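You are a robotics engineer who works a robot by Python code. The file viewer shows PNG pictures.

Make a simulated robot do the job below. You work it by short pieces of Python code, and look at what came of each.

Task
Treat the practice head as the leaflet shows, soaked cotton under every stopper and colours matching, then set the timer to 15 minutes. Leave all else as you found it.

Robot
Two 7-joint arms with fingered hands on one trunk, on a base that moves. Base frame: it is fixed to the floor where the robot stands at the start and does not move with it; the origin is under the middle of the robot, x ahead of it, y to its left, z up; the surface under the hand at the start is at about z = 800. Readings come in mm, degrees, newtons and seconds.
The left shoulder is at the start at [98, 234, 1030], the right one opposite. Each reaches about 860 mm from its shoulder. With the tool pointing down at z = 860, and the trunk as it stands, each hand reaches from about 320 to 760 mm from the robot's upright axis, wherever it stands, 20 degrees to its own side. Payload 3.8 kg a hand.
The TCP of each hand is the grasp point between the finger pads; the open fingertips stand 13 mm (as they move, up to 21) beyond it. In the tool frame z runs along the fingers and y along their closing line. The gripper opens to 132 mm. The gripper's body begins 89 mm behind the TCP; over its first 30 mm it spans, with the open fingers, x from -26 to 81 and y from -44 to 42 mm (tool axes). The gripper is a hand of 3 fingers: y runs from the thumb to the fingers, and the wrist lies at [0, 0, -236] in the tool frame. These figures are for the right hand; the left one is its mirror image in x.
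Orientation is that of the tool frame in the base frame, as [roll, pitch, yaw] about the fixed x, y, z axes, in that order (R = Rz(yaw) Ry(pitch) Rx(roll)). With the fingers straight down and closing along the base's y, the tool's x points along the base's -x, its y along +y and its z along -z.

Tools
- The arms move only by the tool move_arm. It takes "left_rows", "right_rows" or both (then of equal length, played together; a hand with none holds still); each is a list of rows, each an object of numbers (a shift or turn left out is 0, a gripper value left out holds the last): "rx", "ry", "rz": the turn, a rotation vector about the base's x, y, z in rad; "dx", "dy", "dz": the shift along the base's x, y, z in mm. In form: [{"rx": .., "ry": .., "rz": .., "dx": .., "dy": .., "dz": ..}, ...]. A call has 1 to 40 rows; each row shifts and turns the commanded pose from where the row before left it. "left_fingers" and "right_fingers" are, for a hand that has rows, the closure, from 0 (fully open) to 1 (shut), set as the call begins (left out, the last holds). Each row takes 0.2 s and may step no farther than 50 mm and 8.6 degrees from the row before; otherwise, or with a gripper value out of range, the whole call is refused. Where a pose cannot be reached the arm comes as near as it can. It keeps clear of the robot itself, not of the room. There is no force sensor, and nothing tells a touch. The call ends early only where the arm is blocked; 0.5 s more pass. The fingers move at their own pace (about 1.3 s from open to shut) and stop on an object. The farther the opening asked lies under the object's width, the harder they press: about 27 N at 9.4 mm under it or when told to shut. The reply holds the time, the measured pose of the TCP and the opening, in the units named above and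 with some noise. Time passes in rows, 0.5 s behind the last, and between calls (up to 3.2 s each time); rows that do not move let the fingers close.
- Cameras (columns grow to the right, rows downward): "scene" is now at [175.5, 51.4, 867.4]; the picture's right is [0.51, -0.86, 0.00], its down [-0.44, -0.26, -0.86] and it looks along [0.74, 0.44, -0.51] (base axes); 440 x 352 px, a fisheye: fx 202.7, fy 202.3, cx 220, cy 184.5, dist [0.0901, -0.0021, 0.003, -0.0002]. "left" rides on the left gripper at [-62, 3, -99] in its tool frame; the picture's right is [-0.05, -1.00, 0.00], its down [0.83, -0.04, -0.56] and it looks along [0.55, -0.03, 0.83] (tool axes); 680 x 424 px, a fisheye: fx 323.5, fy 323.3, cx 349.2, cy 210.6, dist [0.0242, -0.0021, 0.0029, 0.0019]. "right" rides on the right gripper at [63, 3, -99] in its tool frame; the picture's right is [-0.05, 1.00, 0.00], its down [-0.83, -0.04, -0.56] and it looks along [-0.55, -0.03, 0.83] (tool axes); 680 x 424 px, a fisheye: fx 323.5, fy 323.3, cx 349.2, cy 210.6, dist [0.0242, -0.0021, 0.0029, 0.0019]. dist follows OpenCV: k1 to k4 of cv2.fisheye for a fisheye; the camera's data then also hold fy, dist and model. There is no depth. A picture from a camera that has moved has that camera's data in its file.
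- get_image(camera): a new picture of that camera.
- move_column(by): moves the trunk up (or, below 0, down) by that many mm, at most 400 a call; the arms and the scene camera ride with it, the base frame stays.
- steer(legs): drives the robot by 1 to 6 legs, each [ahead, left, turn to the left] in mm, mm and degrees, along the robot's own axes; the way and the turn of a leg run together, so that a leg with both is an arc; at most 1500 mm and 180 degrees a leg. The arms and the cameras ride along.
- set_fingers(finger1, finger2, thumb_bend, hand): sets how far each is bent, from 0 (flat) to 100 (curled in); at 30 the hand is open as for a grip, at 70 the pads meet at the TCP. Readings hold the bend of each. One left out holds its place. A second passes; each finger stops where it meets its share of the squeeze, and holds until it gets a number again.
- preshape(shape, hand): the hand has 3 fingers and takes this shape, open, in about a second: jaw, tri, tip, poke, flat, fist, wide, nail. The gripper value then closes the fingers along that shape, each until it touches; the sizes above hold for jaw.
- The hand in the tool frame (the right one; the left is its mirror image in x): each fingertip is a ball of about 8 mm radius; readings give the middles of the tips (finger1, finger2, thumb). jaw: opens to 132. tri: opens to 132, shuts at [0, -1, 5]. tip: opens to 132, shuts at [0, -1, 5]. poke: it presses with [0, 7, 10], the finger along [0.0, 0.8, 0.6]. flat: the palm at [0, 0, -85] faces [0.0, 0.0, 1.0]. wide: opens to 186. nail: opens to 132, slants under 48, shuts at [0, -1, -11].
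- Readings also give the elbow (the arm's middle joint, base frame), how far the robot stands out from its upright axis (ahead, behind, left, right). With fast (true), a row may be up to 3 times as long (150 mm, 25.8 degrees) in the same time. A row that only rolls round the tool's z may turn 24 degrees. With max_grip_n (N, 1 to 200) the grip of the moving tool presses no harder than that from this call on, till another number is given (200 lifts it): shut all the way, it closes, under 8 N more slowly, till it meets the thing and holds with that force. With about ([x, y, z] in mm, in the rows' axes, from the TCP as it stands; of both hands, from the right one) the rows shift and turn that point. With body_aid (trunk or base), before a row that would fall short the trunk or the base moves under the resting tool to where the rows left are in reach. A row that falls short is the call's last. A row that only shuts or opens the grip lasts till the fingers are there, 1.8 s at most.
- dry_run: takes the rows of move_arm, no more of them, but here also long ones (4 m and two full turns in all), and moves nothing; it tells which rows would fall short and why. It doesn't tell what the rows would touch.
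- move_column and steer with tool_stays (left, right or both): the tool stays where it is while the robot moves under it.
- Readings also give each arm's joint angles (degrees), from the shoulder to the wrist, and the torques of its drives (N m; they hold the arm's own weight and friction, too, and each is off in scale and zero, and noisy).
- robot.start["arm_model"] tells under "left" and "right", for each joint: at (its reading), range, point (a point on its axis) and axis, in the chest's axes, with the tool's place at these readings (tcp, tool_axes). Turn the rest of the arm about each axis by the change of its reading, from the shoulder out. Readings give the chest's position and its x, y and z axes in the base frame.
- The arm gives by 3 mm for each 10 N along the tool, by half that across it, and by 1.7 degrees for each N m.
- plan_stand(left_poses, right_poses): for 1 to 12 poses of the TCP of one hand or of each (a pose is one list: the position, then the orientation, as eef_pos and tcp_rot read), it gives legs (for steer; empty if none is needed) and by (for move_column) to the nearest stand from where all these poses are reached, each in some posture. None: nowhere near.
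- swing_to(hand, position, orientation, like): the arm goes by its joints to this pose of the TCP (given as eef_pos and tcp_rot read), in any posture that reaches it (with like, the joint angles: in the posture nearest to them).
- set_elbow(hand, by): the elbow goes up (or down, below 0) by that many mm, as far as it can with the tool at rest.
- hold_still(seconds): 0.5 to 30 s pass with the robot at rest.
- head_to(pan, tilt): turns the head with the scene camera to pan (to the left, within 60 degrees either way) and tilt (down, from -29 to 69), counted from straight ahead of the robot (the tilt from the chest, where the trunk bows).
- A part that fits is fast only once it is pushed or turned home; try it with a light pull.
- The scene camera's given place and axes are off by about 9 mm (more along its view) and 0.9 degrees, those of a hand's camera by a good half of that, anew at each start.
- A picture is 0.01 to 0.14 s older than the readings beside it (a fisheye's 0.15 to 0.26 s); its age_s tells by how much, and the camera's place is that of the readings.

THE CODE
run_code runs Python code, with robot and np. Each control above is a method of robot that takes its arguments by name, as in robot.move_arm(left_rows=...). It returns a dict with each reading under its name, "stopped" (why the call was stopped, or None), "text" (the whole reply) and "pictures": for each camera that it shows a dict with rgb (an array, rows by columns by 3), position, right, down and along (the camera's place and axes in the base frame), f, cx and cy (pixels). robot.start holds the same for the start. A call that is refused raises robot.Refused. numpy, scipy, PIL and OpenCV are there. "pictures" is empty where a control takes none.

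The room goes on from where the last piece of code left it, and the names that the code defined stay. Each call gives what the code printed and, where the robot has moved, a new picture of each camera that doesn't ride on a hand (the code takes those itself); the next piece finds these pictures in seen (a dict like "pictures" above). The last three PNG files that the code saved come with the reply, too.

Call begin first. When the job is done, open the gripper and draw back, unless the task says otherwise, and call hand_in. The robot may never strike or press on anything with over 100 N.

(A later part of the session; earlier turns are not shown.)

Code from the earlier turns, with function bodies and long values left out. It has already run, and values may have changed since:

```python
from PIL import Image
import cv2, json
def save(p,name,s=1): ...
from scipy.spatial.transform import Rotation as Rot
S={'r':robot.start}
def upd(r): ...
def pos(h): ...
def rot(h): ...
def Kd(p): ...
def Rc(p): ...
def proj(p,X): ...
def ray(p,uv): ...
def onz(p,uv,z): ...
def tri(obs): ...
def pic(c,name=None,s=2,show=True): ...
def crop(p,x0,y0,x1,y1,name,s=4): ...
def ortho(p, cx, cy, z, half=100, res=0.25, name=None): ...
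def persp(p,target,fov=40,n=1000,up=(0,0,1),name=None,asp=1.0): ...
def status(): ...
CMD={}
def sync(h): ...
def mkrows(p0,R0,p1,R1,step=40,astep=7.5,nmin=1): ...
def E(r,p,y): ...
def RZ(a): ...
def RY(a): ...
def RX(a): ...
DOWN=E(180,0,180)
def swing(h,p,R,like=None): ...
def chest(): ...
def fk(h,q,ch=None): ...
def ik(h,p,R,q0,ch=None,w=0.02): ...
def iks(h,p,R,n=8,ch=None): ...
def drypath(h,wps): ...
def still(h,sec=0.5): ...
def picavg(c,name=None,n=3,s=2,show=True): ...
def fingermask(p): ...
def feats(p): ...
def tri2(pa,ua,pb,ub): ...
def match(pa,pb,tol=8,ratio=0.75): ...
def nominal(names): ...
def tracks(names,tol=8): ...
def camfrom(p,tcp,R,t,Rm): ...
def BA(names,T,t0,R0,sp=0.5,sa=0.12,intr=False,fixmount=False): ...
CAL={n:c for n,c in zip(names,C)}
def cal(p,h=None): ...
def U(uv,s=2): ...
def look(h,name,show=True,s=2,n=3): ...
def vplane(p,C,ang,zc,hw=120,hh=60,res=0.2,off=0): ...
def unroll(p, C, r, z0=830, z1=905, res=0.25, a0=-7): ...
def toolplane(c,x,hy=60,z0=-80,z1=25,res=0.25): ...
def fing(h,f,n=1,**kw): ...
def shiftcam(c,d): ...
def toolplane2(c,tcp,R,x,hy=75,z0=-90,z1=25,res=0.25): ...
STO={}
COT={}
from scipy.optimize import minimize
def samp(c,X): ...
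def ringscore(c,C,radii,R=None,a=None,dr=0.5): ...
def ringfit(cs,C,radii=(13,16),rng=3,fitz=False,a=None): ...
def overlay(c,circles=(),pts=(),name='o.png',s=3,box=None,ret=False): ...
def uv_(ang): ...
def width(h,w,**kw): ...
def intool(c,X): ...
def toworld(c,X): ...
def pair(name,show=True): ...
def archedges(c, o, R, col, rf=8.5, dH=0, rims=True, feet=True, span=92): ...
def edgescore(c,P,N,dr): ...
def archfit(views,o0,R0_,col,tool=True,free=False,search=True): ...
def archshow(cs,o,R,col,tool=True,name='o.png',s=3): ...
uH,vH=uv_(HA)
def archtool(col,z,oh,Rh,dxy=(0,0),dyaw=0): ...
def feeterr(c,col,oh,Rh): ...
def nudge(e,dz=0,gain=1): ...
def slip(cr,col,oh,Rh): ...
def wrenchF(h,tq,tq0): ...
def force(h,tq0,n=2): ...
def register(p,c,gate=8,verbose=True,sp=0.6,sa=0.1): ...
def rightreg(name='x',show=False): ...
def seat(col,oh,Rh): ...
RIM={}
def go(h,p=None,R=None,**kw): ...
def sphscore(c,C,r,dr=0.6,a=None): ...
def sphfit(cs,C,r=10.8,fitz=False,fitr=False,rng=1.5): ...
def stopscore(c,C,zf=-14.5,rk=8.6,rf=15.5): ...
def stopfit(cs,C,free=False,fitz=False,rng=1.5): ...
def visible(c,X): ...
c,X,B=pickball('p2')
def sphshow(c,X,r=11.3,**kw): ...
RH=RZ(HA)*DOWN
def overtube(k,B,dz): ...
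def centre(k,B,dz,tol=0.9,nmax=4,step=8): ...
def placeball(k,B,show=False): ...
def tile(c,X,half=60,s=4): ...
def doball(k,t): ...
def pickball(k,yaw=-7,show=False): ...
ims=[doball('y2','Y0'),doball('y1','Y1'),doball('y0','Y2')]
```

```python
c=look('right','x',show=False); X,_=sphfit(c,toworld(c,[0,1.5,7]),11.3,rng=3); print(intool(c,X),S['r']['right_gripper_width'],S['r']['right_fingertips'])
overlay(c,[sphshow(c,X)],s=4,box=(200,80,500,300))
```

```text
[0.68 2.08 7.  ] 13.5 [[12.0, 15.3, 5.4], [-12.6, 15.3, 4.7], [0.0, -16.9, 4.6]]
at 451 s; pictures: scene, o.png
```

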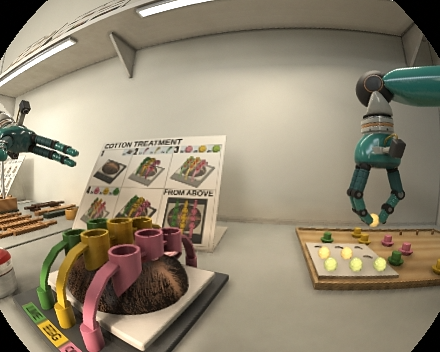

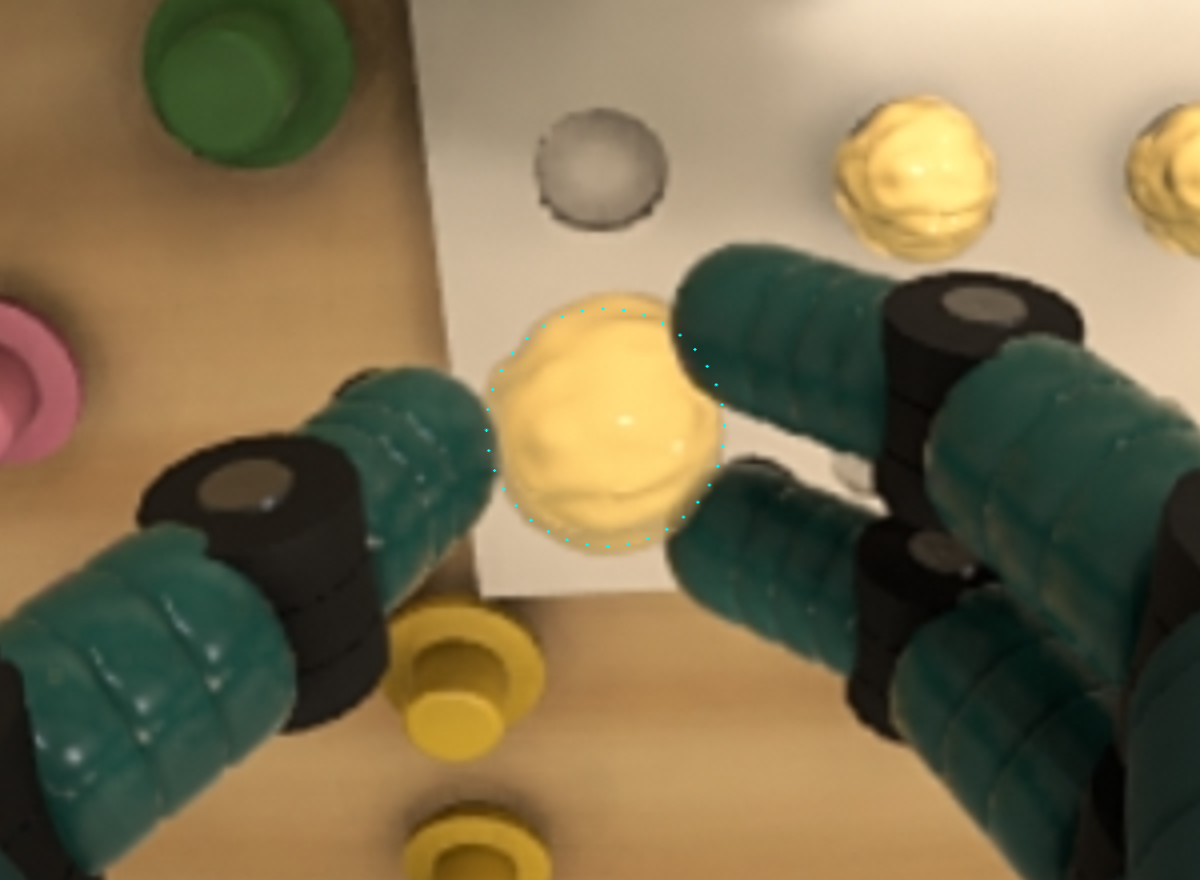

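```python
import inspect
def pickball(k,yaw=-7,show=False):
    u_,v_=uv_(yaw); R=RZ(yaw)*DOWN
    G=COT[k]-1.0*v_; G[2]=826.2
    go('right',[540,-70,975],RZ(-10)*DOWN,quiet=True)
    go('right',G+[0,0,70],R,f=1-28/132,quiet=True)
    go('right',G+[0,0,24],step=15,quiet=True)
    c=look('right','x',show=False,n=2); X,_=sphfit(c,[*COT[k][:2],819.8],11.3); D=X-[*COT[k][:2],819.8]
    E_=c['tcp']-CMD['right'][0]
    assert np.linalg.norm(D)<3
    go('right',G+0.7*D-0.5*E_,step=8,quiet=True)
    c=look('right','x',show=False,n=2); X,_=sphfit(c,X,11.3); b=intool(c,X); print(k,'before close, ball in tool',b)
    e=(b-[0,1,7.3])*[1,1,0]
    if np.abs(e).max()>1.8: go('right',CMD['right'][0]+0.7*R.apply(e),quiet=True)
    fing('right',1,max_grip_n=3); still('right')
    go('right',CMD['right'][0]+[0,0,16],step=8,quiet=True)
    go('right',CMD['right'][0]+[0,0,50],step=25,quiet=True)
    c=look('right','x',show=show,n=2); X,_=sphfit(c,toworld(c,[0,1,6]),11.3,rng=3); B=intool(c,X); w=S['r']['right_gripper_width']; print('held',B,'w',w)
    assert 12<w<23
    return c,X,B
def carryball(c,X,B,t):
    a=overlay(c,[sphshow(c,X)],s=4,box=(285,132,405,252),ret=True)
    go('right',[560,-80,975],RH,step=30,quiet=True)
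    go('right',overtube(t,B,60)*[1,1,0]+[0,0,965],RH,step=30,quiet=True)
    cr=rightreg(); X,_=sphfit(cr,toworld(cr,B),11.3,rng=1.5); B2=intool(cr,X); print('at head',B2,S['r']['right_gripper_width'])
    assert 12<S['r']['right_gripper_width']<23
    cr=placeball(t,B2 if abs(B2[1]-B[1])>1.2 else B); save(cr,'r.png',2)
    return np.concatenate([a,tile(cr,RIM[t])],0)
def doball(k,t): return carryball(*pickball(k),t)
ims=[carryball(c,X,intool(c,X),'Y0'),doball('y1','Y1'),doball('y0','Y2')]
Image.fromarray(np.concatenate(ims,1)).save('a.png')
```

```text
at head [0.25 1.94 7.  ] 13.4
   Y0 err [ 0.46 -1.38  9.32]
   Y0 err [-0.25  0.89  1.12]
   Y0 err [-0.24  0.86  8.17]
   Y0 err [ 0.78 -0.48 -0.63]
   Y0 err [-0.37  0.47 -0.48]
w 27.4 tips [[12.0, 20.7, 5.4], [-12.5, 20.9, 5.1], [0.8, -23.0, 4.2]] bend [62.0, 62.0, 61.0] 
y1 before close, ball in tool [0.53 0.54 6.44]
w 15.0 tips [[11.2, 16.2, 4.8], [-12.2, 16.1, 5.8], [-0.1, -18.4, 4.9]] bend [65.0, 65.0, 65.0] 
held [0.19 1.44 6.  ] w 14.8
at head [0.02 1.03 6.  ] 14.9
   Y1 err [-0.34  1.09 10.86]
   Y1 err [ 0.35 -0.03 -0.69]
   Y1 err [ 0.36 -0.    6.39]
   Y1 err [ 0.77 -0.4  -0.19]
w 25.1 tips [[12.7, 21.1, 5.9], [-12.2, 21.0, 4.8], [-0.4, -23.0, 5.2]] bend [62.0, 62.0, 62.0] 
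y0 before close, ball in tool [-0.32  0.97  7.82]
w 15.0 tips [[11.8, 15.7, 4.9], [-12.0, 14.0, 4.4], [1.4, -17.9, 3.5]] bend [65.0, 67.0, 65.0] 
held [1.53 1.6  6.  ] w 12.5
at head [0.79 1.12 6.  ] 14.1
   Y2 err [-0.82  1.3   9.52]
   Y2 err [ 0.58 -0.66 -0.24]
   Y2 err [ 0.6  -0.72  6.94]
   Y2 err [ 0.21 -0.86 -0.45]
w 25.5 tips [[12.5, 21.9, 5.0], [-11.8, 21.3, 5.0], [-0.1, -23.1, 5.2]] bend [61.0, 62.0, 62.0]
at 510 s; pictures: scene, r.png, a.png
```

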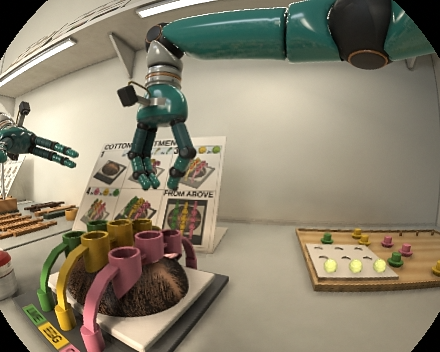

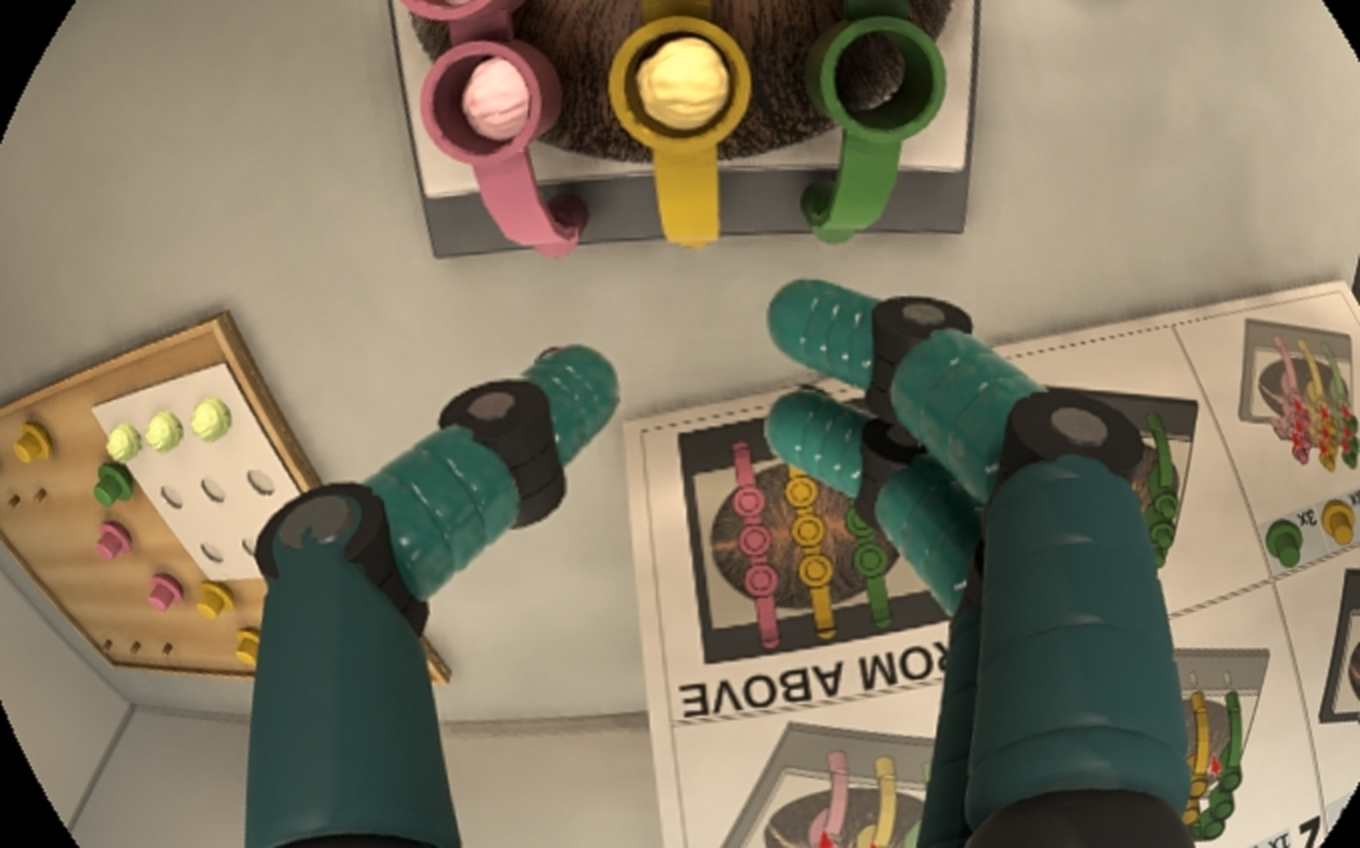

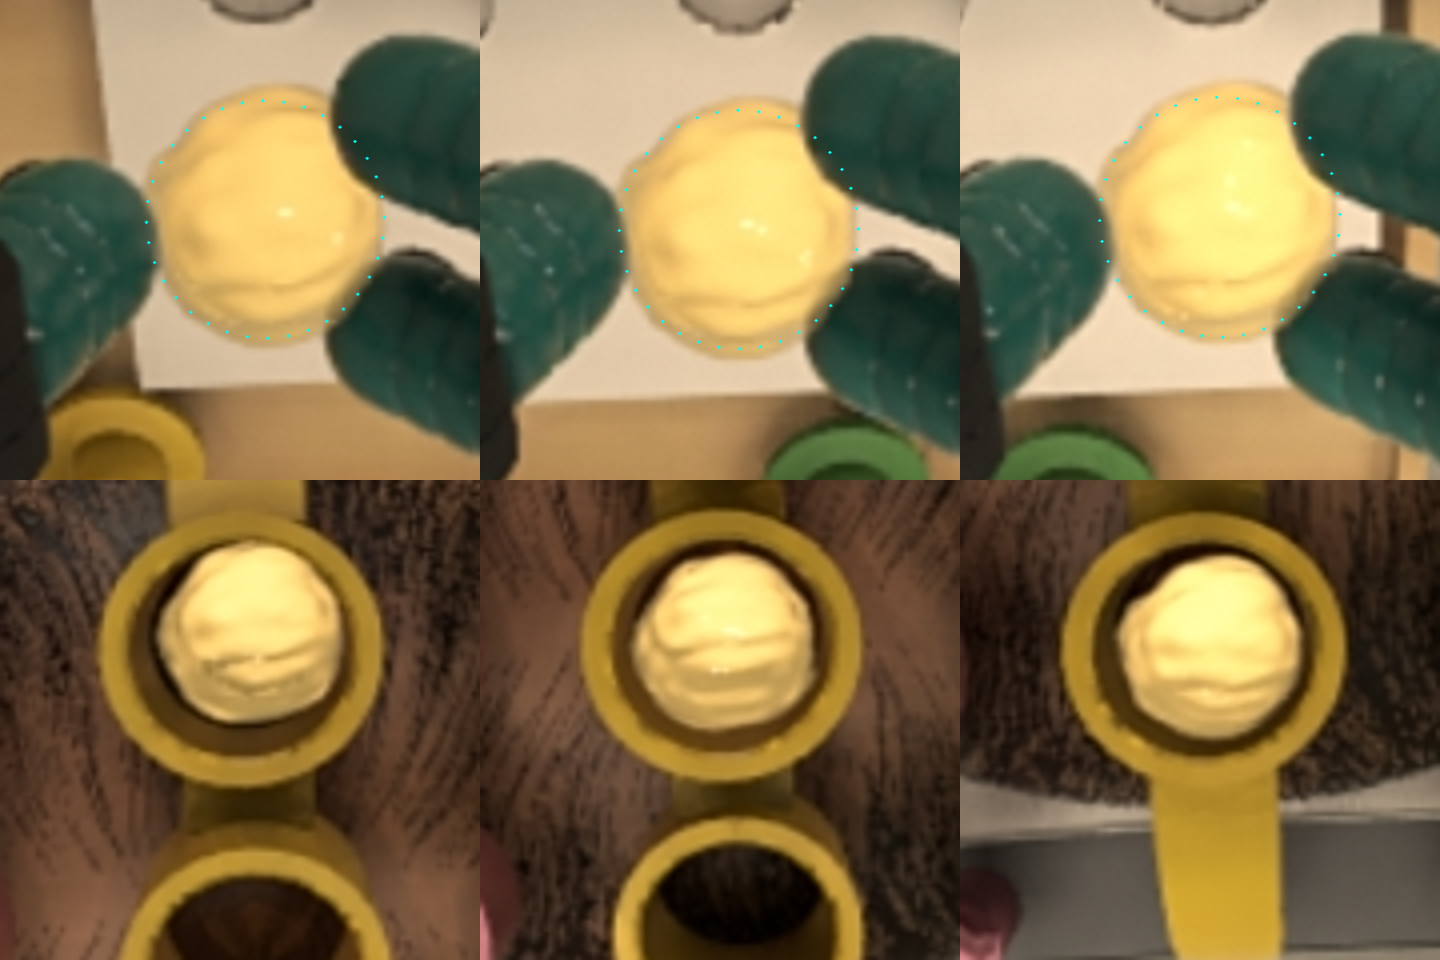

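```python
ims=[doball('g2','G0'),doball('g1','G1'),doball('g0','G2')]
Image.fromarray(np.concatenate(ims,1)).save('a.png')
go('right',[540,115,985],RH,f=0.3); cr=rightreg('all1',show=True)
```

```text
g2 before close, ball in tool [0.78 1.87 6.05]
w 20.0 tips [[12.2, 15.1, 4.6], [-12.4, 14.8, 5.0], [0.5, -20.9, 3.8]] bend [66.0, 66.0, 62.0] 
held [0.14 0.02 6.01] w 17.8
at head [0.02 0.04 6.01] 17.1
   G0 err [ 0.08 -0.16  9.32]
   G0 err [ 0.69 -0.18  0.35]
   G0 err [ 0.67 -0.24  7.36]
   G0 err [-0.38 -0.16  0.27]
w 26.3 tips [[12.0, 20.9, 5.2], [-12.7, 21.3, 4.9], [-0.3, -22.5, 4.2]] bend [62.0, 62.0, 62.0] 
g1 before close, ball in tool [1.35 0.4  6.57]
w 15.9 tips [[12.3, 16.3, 6.2], [-11.7, 14.8, 5.6], [-0.2, -18.6, 3.8]] bend [65.0, 66.0, 64.0] 
held [ 1.09 -0.72  5.99] w 18.5
at head [ 0.92 -1.05  5.99] 18.1
   G1 err [ 2.34  0.28 10.03]
   G1 err [-0.61 -0.62  0.15]
   G1 err [-0.68 -0.62  7.24]
   G1 err [-0.16  0.94  0.33]
   G1 err [-0.1  -0.26 -0.68]
w 27.0 tips [[11.9, 21.2, 4.4], [-12.4, 20.8, 5.8], [-0.3, -23.3, 4.0]] bend [62.0, 62.0, 62.0] 
g0 before close, ball in tool [1.07 0.2  7.68]
w 14.5 tips [[11.5, 15.3, 5.9], [-11.6, 12.9, 4.4], [0.2, -18.2, 4.9]] bend [66.0, 67.0, 65.0] 
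held [1.57 0.68 6.  ] w 13.8
at head [1.73 0.8  6.  ] 12.6
   G2 err [ 1.47  0.6  10.7 ]
   G2 err [ 0.53  0.54 -0.22]
   G2 err [0.58 0.48 6.87]
   G2 err [-0.18 -0.83 -0.05]
w 25.3 tips [[11.5, 22.6, 5.8], [-11.7, 21.3, 6.4], [0.0, -22.8, 3.2]] bend [62.0, 62.0, 62.0] 
right at [540.1 115.9 985.5] err [0.1 0.9 0.5] ang [-0.   -0.41  0.1 ] w 85.9 t 578.4
at 579 s; pictures: scene, r.png, a.png, all1.png
```

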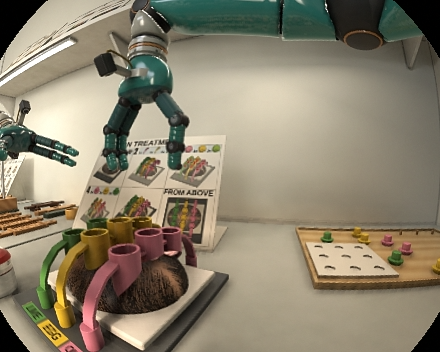

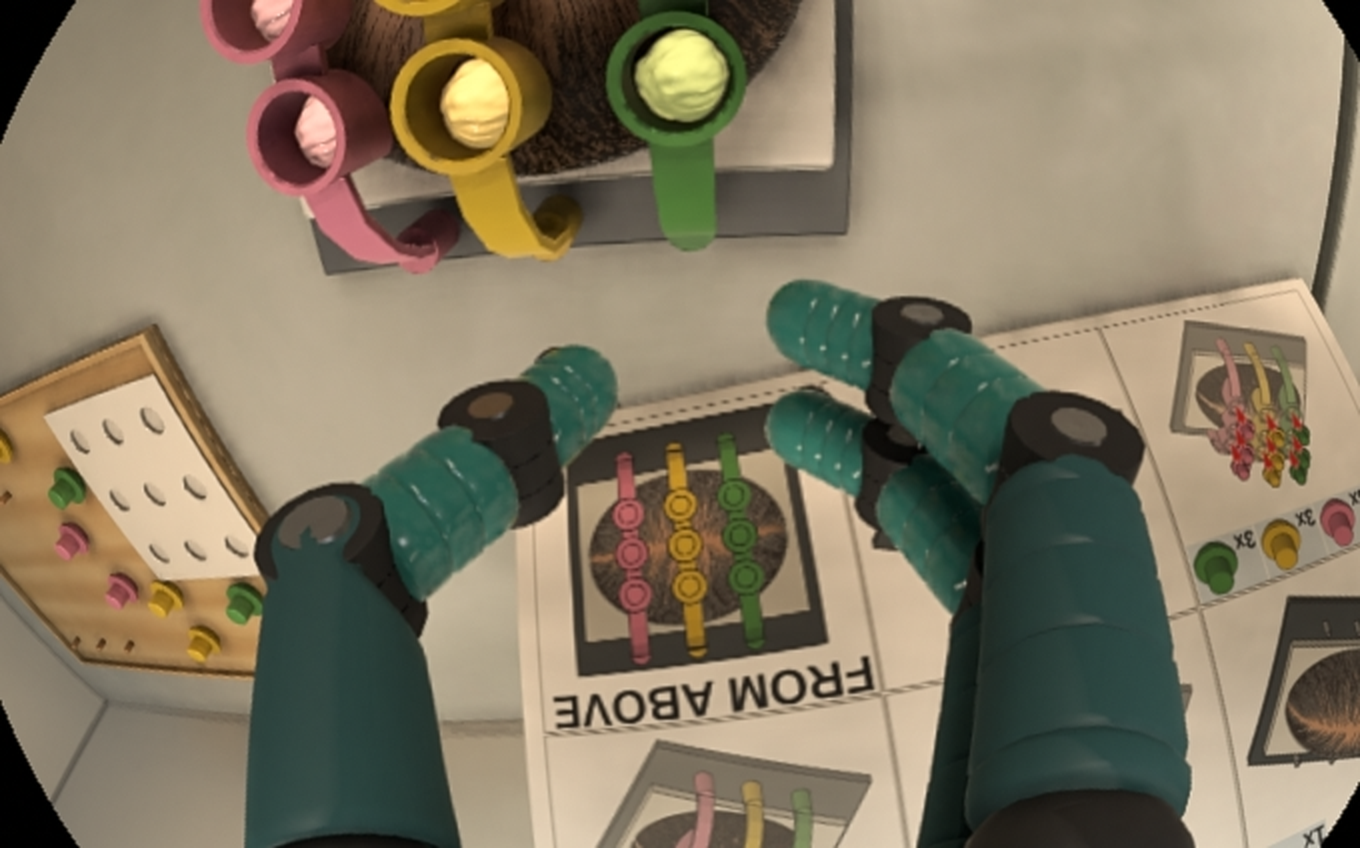

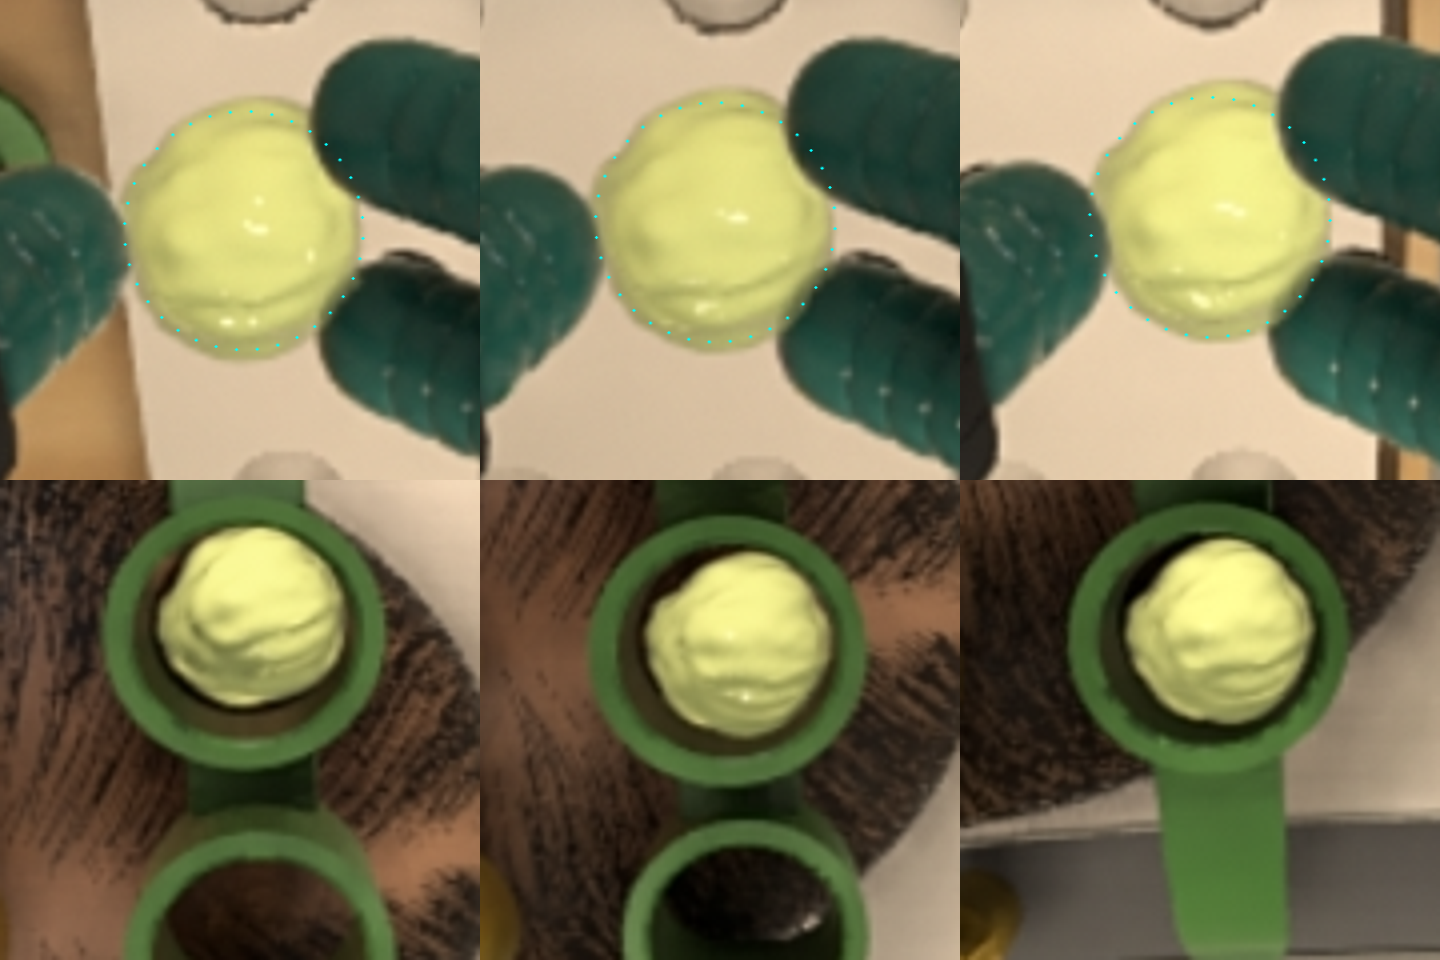

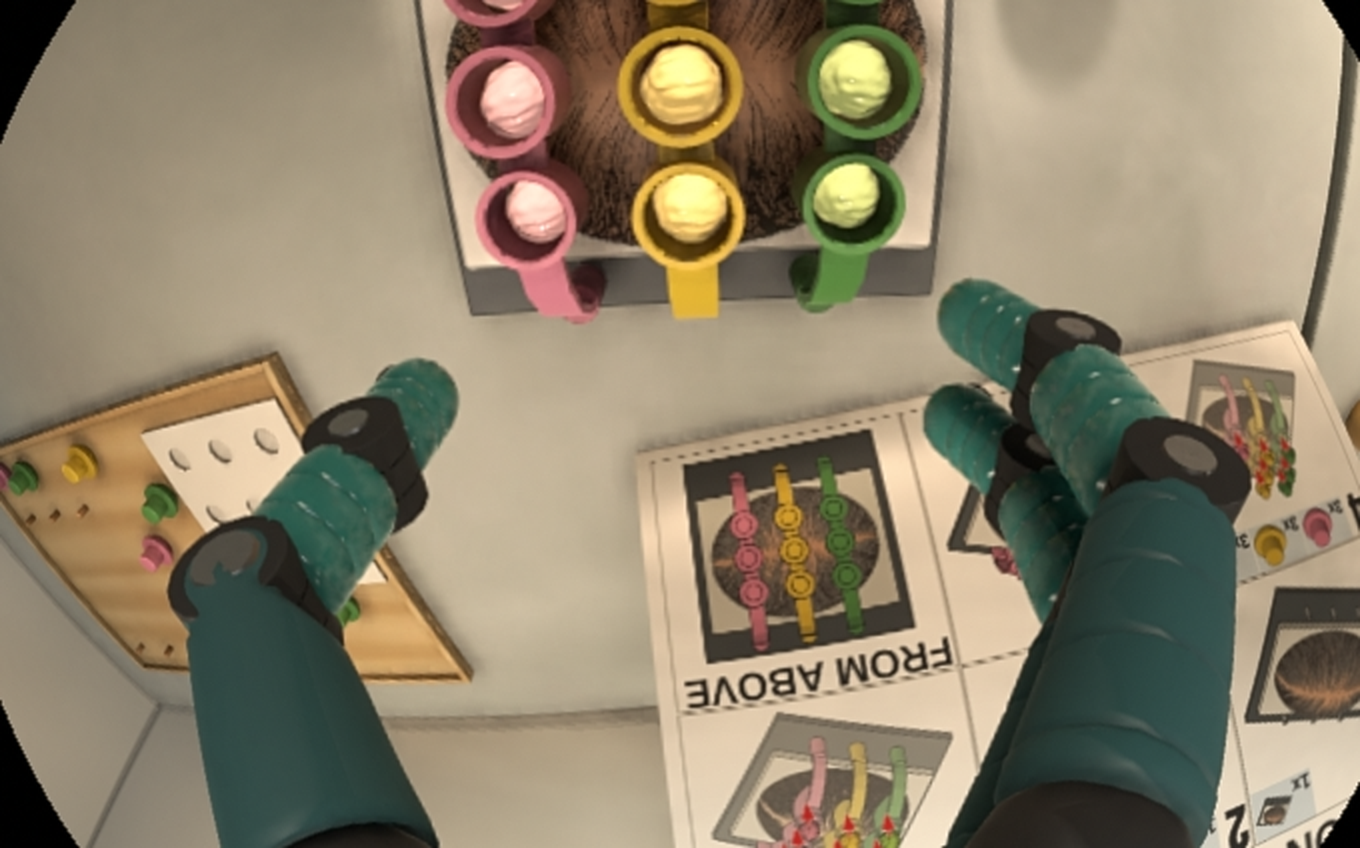

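```python
go('right',[560,-60,985],RZ(-10)*DOWN,quiet=True)
r=upd(robot.steer(legs=[[14,84,0]],tool_stays='both')); status(); print(r['stands out'],r['right_elbow'],r['left_elbow'],r['chest position'])
still('right'); sync('left');sync('right')
for k in STO:
    print(k,end=' '); drypath('right',[(STO[k]+[0,0,70],RZ(-7)*DOWN),(STO[k],RZ(-7)*DOWN)])
drypath('right',[(RIM[k]+[0,0,15],RH) for k in RIM])
print('pad corner',tri([(CAL['k0'],U((524,430))),(CAL['k1'],U((728,210))),(CAL['k2'],U((502,192)))]))
```

```text
left [533.3, 335.7, 1000.8] [-179.5, 68.3, 86.0] w 131.8 jaw q [65.3, 66.2, -12.9, 74.4, -44.2, 100.3, -162.8]
right [561.1, -61.8, 983.4] [-179.9, 0.0, 170.2] w 90.2 jaw q [112.2, 62.7, -60.8, 105.1, 102.1, -102.4, -2.2]
clock 583.1 stopped None base [63.9, 14.7, 8.0] trunk [-388.0, 93.0]
[609.0, 280.0, 562.0, 472.0] [474.9, -338.7, 1151.5] [266.2, 531.8, 1001.6] [103.2, 18.6, 1087.7]
Sy0 every row is in reach
Sp0 every row is in reach
Sp1 every row is in reach
Sg0 every row is in reach
Sg1 every row is in reach
Sp2 every row is in reach
Sg2 every row is in reach
Sy1 every row is in reach
Sy2 every row is in reach
every row is in reach
pad corner (array([ 704.19, -304.84,  812.32]), [array([ 0.5, -0.5]), array([-1.1, -0.2]), array([-1.4,  0.7])])
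at 584 s; pictures: scene
```

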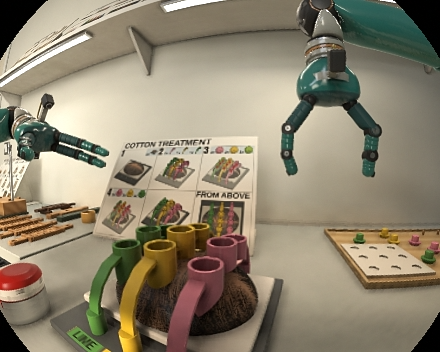

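```python
SP=[-13.7,8.45,15.45]
def pickstop(k,yaw=-7,grip=10):
    u_,v_=uv_(yaw); R=RZ(yaw)*DOWN
    S0=np.array([*STO[k][:2],829.4]); G=S0-2.0*v_; G[2]=829.3
    go('right',G+[0,0,80],R,f=1-26/132,quiet=True)
    assert S['r']['right_elbow'][1]>-575, S['r']['right_elbow']
    go('right',G+[0,0,26],step=15,quiet=True)
    c=look('right','x',show=False,n=2); X,_=stopfit(c,S0); D=X-S0
    E_=c['tcp']-CMD['right'][0]; print(k,'seen',D,'arm',E_,'elbow',S['r']['right_elbow'])
    assert np.linalg.norm(D)<3
    go('right',G+0.8*D-0.6*E_,step=8,quiet=True)
    for i in range(2):
        c=look('right','x',show=False,n=2); X,_=stopfit(c,X); b=intool(c,X); print('before close, knob top in tool',b)
        e=(b-[0,2,0])
        if np.abs(e).max()<1.3: break
        go('right',CMD['right'][0]+0.7*R.apply(e),quiet=True)
    fing('right',1,max_grip_n=4); fing('right',1,max_grip_n=grip); still('right')
    go('right',CMD['right'][0]+[0,0,16],step=8,quiet=True)
    go('right',CMD['right'][0]+[0,0,50],step=25,quiet=True)
    c=look('right','x',show=False,n=2); w=S['r']['right_gripper_width']; print('w',w,S['r']['right_fingertips'])
    return c,b
c,b=pickstop('Sp0')
X,_=stopfit(c,toworld(c,[0,2,b[2]]),rng=3); print(intool(c,X))
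overlay(c,[(X,SP[1]),(X+[0,0,SP[0]],SP[2])],s=5,box=(240,110,460,280))
```

```text
Sp0 seen [-0.48  0.34  0.  ] arm [ 1.6   0.87 -0.01] elbow [368.7, -475.3, 1122.6]
before close, knob top in tool [-0.09  1.74 -1.15]
w 14.2 tips [[12.3, 15.2, 4.9], [-11.7, 16.5, 4.9], [-0.1, -15.9, 3.6]] bend [66.0, 65.0, 66.0] 
w 11.9 tips [[11.8, 15.0, 5.8], [-11.9, 16.1, 5.8], [0.2, -14.0, 3.3]] bend [65.0, 65.0, 67.0] 
w 10.1 [[11.6, 12.2, 4.7], [-11.5, 12.9, 5.4], [-0.4, -11.5, 2.8]]
[ 0.19  2.43 -1.15]
at 594 s; pictures: scene, o.png
```

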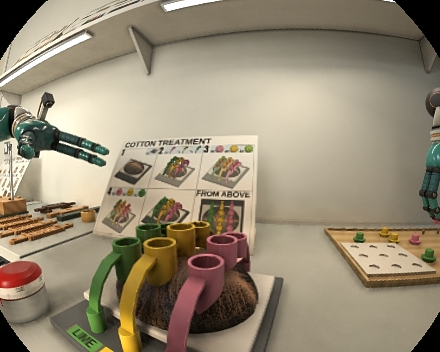

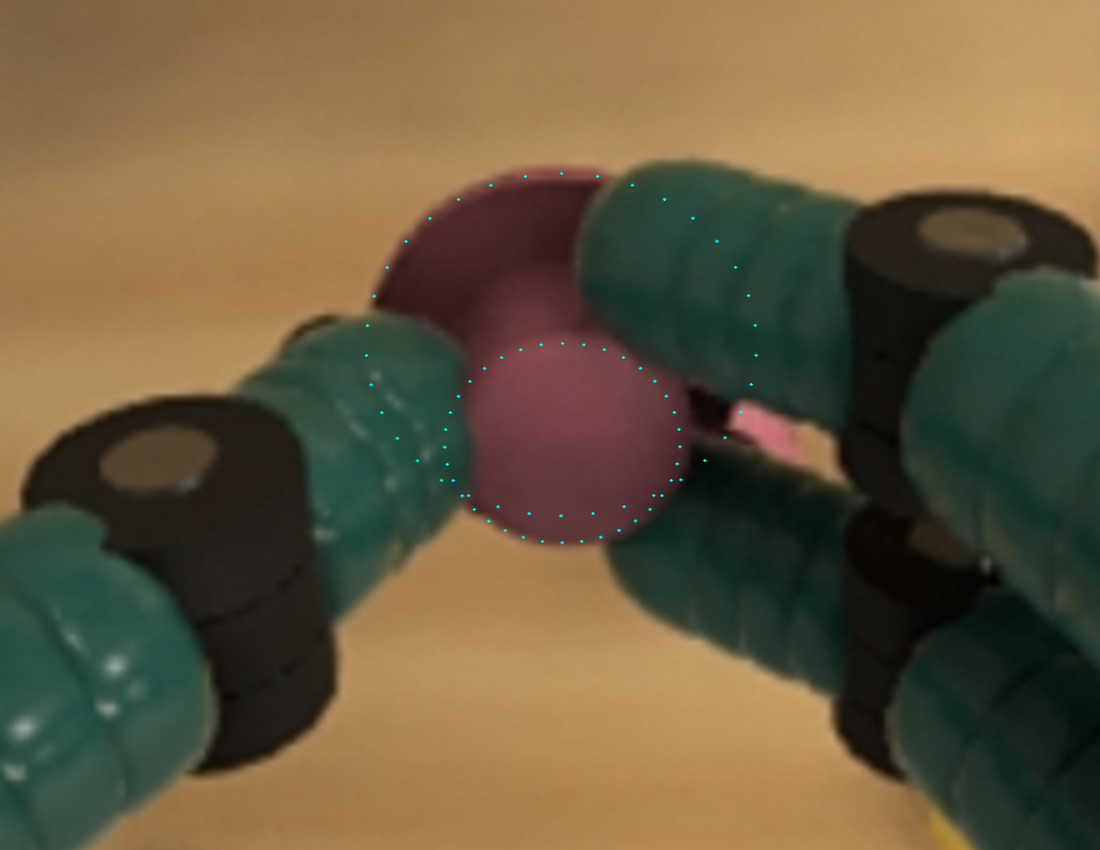

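```python
B=intool(c,X)
go('right',[560,-80,985],RH,step=35,quiet=True)
go('right',[525,200,1000],RZ(75)*RY(-25)*DOWN,step=35)
cl=look('left','x',show=False,n=5); cr=look('right','xr',show=False)
R=cr['R']; X=toworld(cr,[B[0],B[1],12])
im=persp(cl,X,fov=16,n=900,up=R.apply([0,0,-1]),name='a.png'); print(np.linalg.norm(X-cl['position']),R.inv().apply(cl['position']-X))
```

```text
right at [ 526.9  201.3 1000.2] err [1.9 1.3 0.2] ang [ 0.15 -0.23  0.12] w 9.9 t 599.5
225.17144564571964 [-222.4    34.19   -8.47]
at 600 s; pictures: scene, a.png
```

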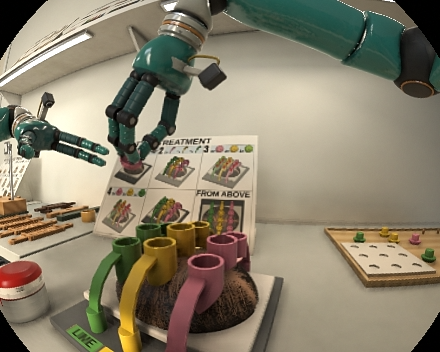

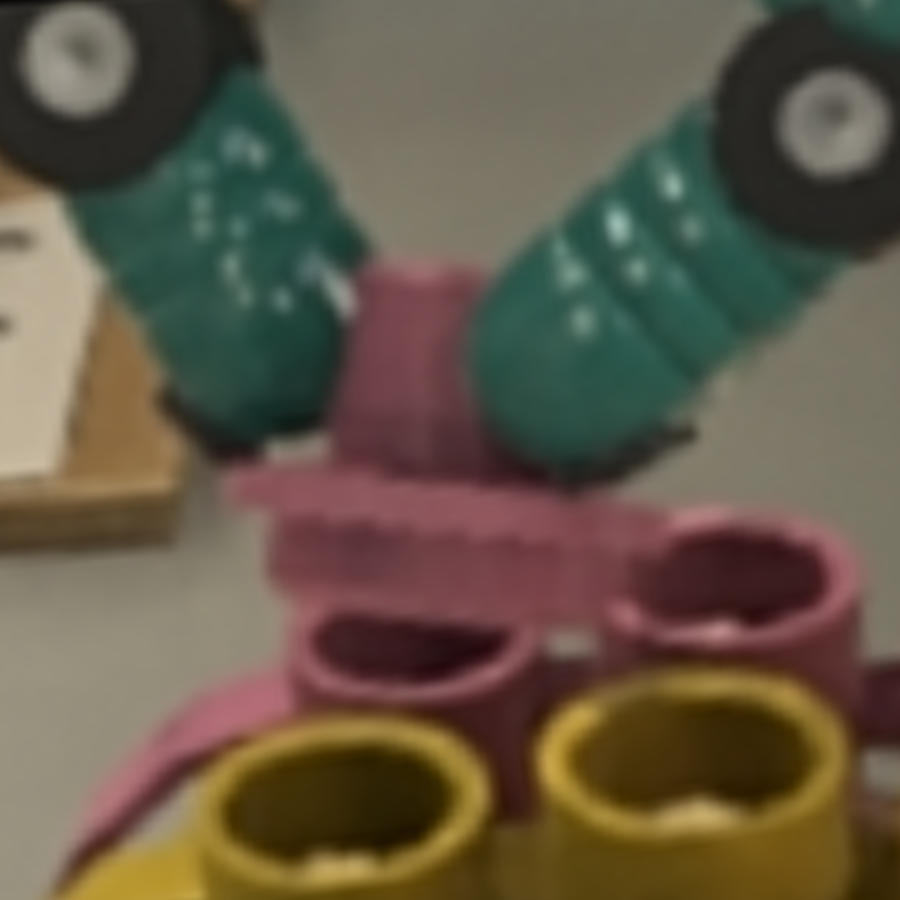

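```python
def stopmodel(x,z0=-1.0):
    # tool-frame pose: knob top at (x0,x1,z0); roll x2, pitch x3 (deg); +z goes down the stopper
    return np.array([x[0],x[1],z0]),Rot.from_euler('xy',x[2:4],degrees=True)
def stophand(c,z0=-1.0):
    def f(x):
        o,R=stopmodel(x,z0); RW=c['R']*R
        return -(ringscore(c,toworld(c,o),(8.6,),R=RW,a=np.r_[np.arange(-50,20,5.),np.arange(110,240,5.)],dr=.35)+ringscore(c,toworld(c,o+R.apply([0,0,16.])),(15.5,),R=RW,a=np.arange(-66,10,3.),dr=.35))+0.002*x[3]**2+0.02*x[0]**2
    best=min((f([a,b,r_,p_]),a,b,r_,p_) for a in (-1,0,1) for b in np.arange(-1,5.1,1) for r_ in (-4,0,4,8) for p_ in (-4,0,4)); x0=np.array(best[1:],float)
    s=minimize(f,x0,method='Nelder-Mead',options=dict(xatol=.02,fatol=1e-3,initial_simplex=np.r_[[x0],x0+np.diag([.5,.5,2,2])]))
    print('stopper in hand',s.x,round(s.fun,2)); return stopmodel(s.x,z0)
def stopcircles(c,o,R):
    return [(toworld(c,o+R.apply([0,0,z])),r_,c['R']*R) for z,r_ in ((0,8.6),(16,15.5))]
so,sR=stophand(cr); stophand(c)
overlay(cr,stopcircles(cr,so,sR),s=5,box=(240,110,460,280))
# side view rectified to the tool's y-z plane
q=dict(cl);q['tcp']=cr['tcp'];q['R']=cr['R']
im=toolplane(q,0,hy=52,z0=-20,z1=35,res=0.08)
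for z,r_ in ((0,8.6),(14,15.5),(17,15.5),(17,12.5),(23.5,12.5)):
    for s_ in (-1,1):
        P=so+sR.apply([0,s_*r_,z]); cv2.drawMarker(im,(int((P[1]+52)/.08),int((P[2]+20)/.08)),(0,255,255),cv2.MARKER_CROSS,14,2)
Image.fromarray(im).save('a.png')
```

```text
stopper in hand [-0.13  4.06  4.3  -1.71] -14.76
stopper in hand [ 0.25  2.71  1.7  -3.76] -14.95
at 600 s; pictures: o.png, a.png
```

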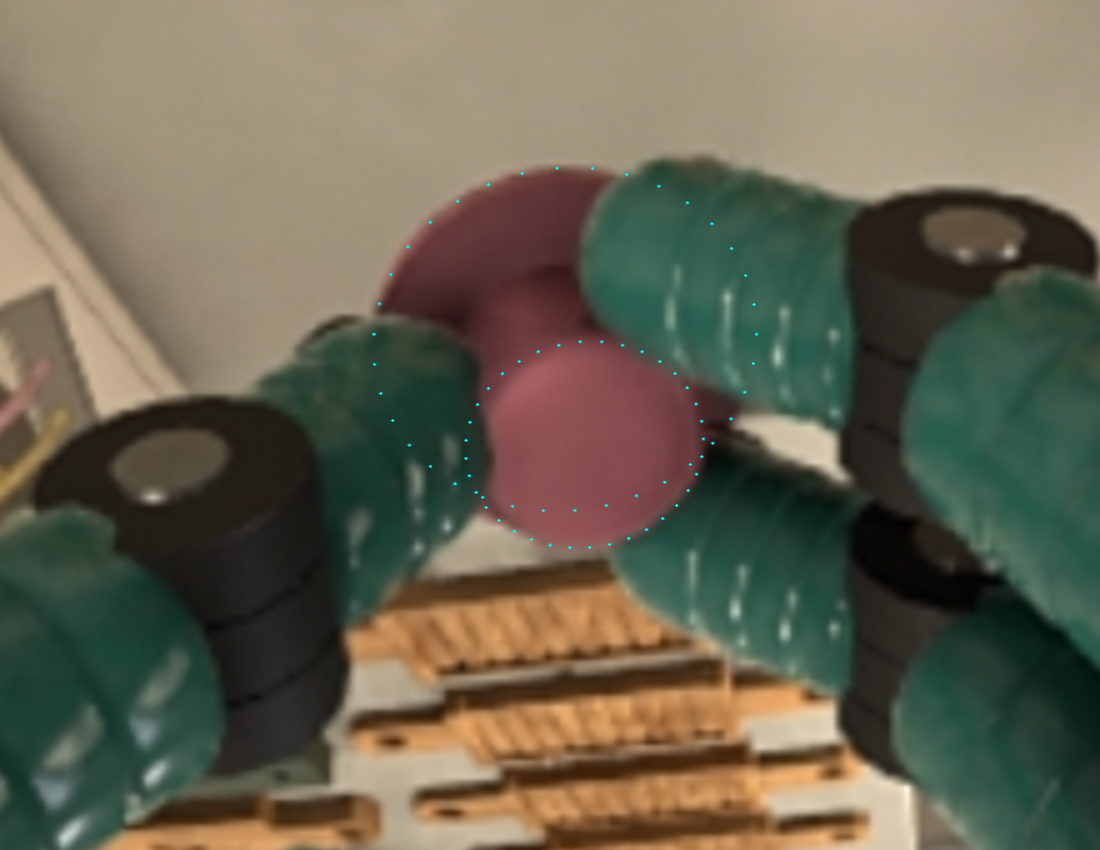

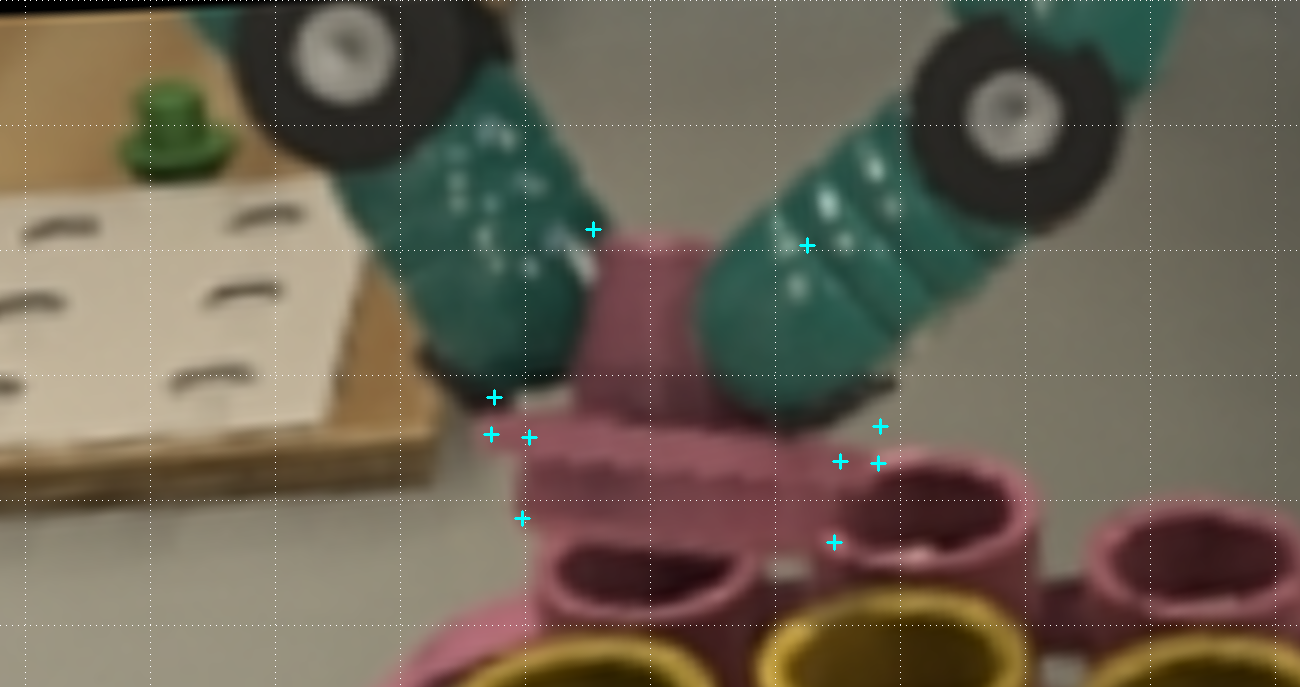

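```python
def stoptool(k,so,sR,dz):
    # plug bottom centre dz above rim, stopper upright
    sR2=Rot.from_euler('x',sR.as_euler('xyz')[0]); R=RH*sR2.inv()
    return RIM[k]+[0,0,dz]-R.apply(plugpt(so,sR)),R
def plugpt(so,sR):
    fl=so+sR.apply([0,0,16.]); sR2=Rot.from_euler('x',sR.as_euler('xyz')[0]); p=fl+sR2.apply([0,0,8.]); p[0]=0.4*p[0]; return p
def plugerr(cr,k,so,sR,verbose=True):
    Xr=ringfit(cr,RIM[k],radii=(12.8,15.8),rng=0.75) if False else RIM[k]
    e=toworld(cr,plugpt(so,sR))-Xr
    if verbose: print('  plug err',k,e)
    return e
go('right',[470,100,985],RH,step=35,quiet=True)
P,R=stoptool('P0',so,sR,25); go('right',P,R,step=20)
cr=rightreg(); so,sR=stophand(cr); print(ringfit(cr,RIM['P0'],radii=(12.8,15.8),rng=0.75)-RIM['P0'],ringfit(cr,RIM['P1'],radii=(12.8,15.8),rng=0.75)-RIM['P1'])
e=plugerr(cr,'P0',so,sR)
def centreplug(k,so,sR,dz,tol=0.6,nmax=5,e=None):
    for i in range(nmax):
        if e is None or i: cr=rightreg(); e=plugerr(cr,k,so,sR)
        ee=e-[0,0,dz]
        if np.hypot(*ee[:2])<tol and abs(ee[2])<1.3: break
        if i<nmax-1: go('right',CMD['right'][0]-ee*[.7,.7,1],step=7,quiet=True)
    return e
e=centreplug('P0',so,sR,2.5,e=e)
tq0=np.array(S['r']['right_joint torques'])
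for i in range(6):
    go('right',CMD['right'][0]+[0,0,-2],step=1,quiet=True); F=force('right',tq0,1); cr=rightreg(); e=plugerr(cr,'P0',so,sR); print('F',F)
    if F[2]>6: break
stophand(cr); save(cr,'r.png',2); cl=look('left','x',show=False); persp(cl,RIM['P0']+[0,0,10],fov=20,n=700,name='a.png');
```

```text
right at [445.1  85.2 941.6] err [ 0.74  0.69 -1.47] ang [0.22 0.05 0.2 ] w 10.2 t 604.6
stopper in hand [ 0.18  3.88  5.51 -3.3 ] -15.42
[-0.54 -0.16  0.  ] [ 0.32 -0.24  0.  ]
  plug err P0 [ 0.97 -0.21 24.39]
  plug err P0 [0.16 0.36 2.94]
  plug err P0 [0.45 0.29 0.77]
F [ 0.09  0.11 -0.73]
  plug err P0 [ 0.94 -0.78 -0.54]
F [-0.18 -0.49  0.23]
  plug err P0 [-0.05  0.32 -2.49]
F [-0.28  0.82  1.72]
  plug err P0 [-0.65  0.32 -3.35]
F [-0.91 -1.01  4.59]
  plug err P0 [-0.03  0.67 -5.97]
F [-1.97 -0.21  2.55]
  plug err P0 [ 0.07  0.6  -6.06]
F [-2.26 -1.56  6.79]
stopper in hand [ 0.1   3.96  3.46 -5.31] -12.97
at 617 s; pictures: scene, r.png, a.png
```

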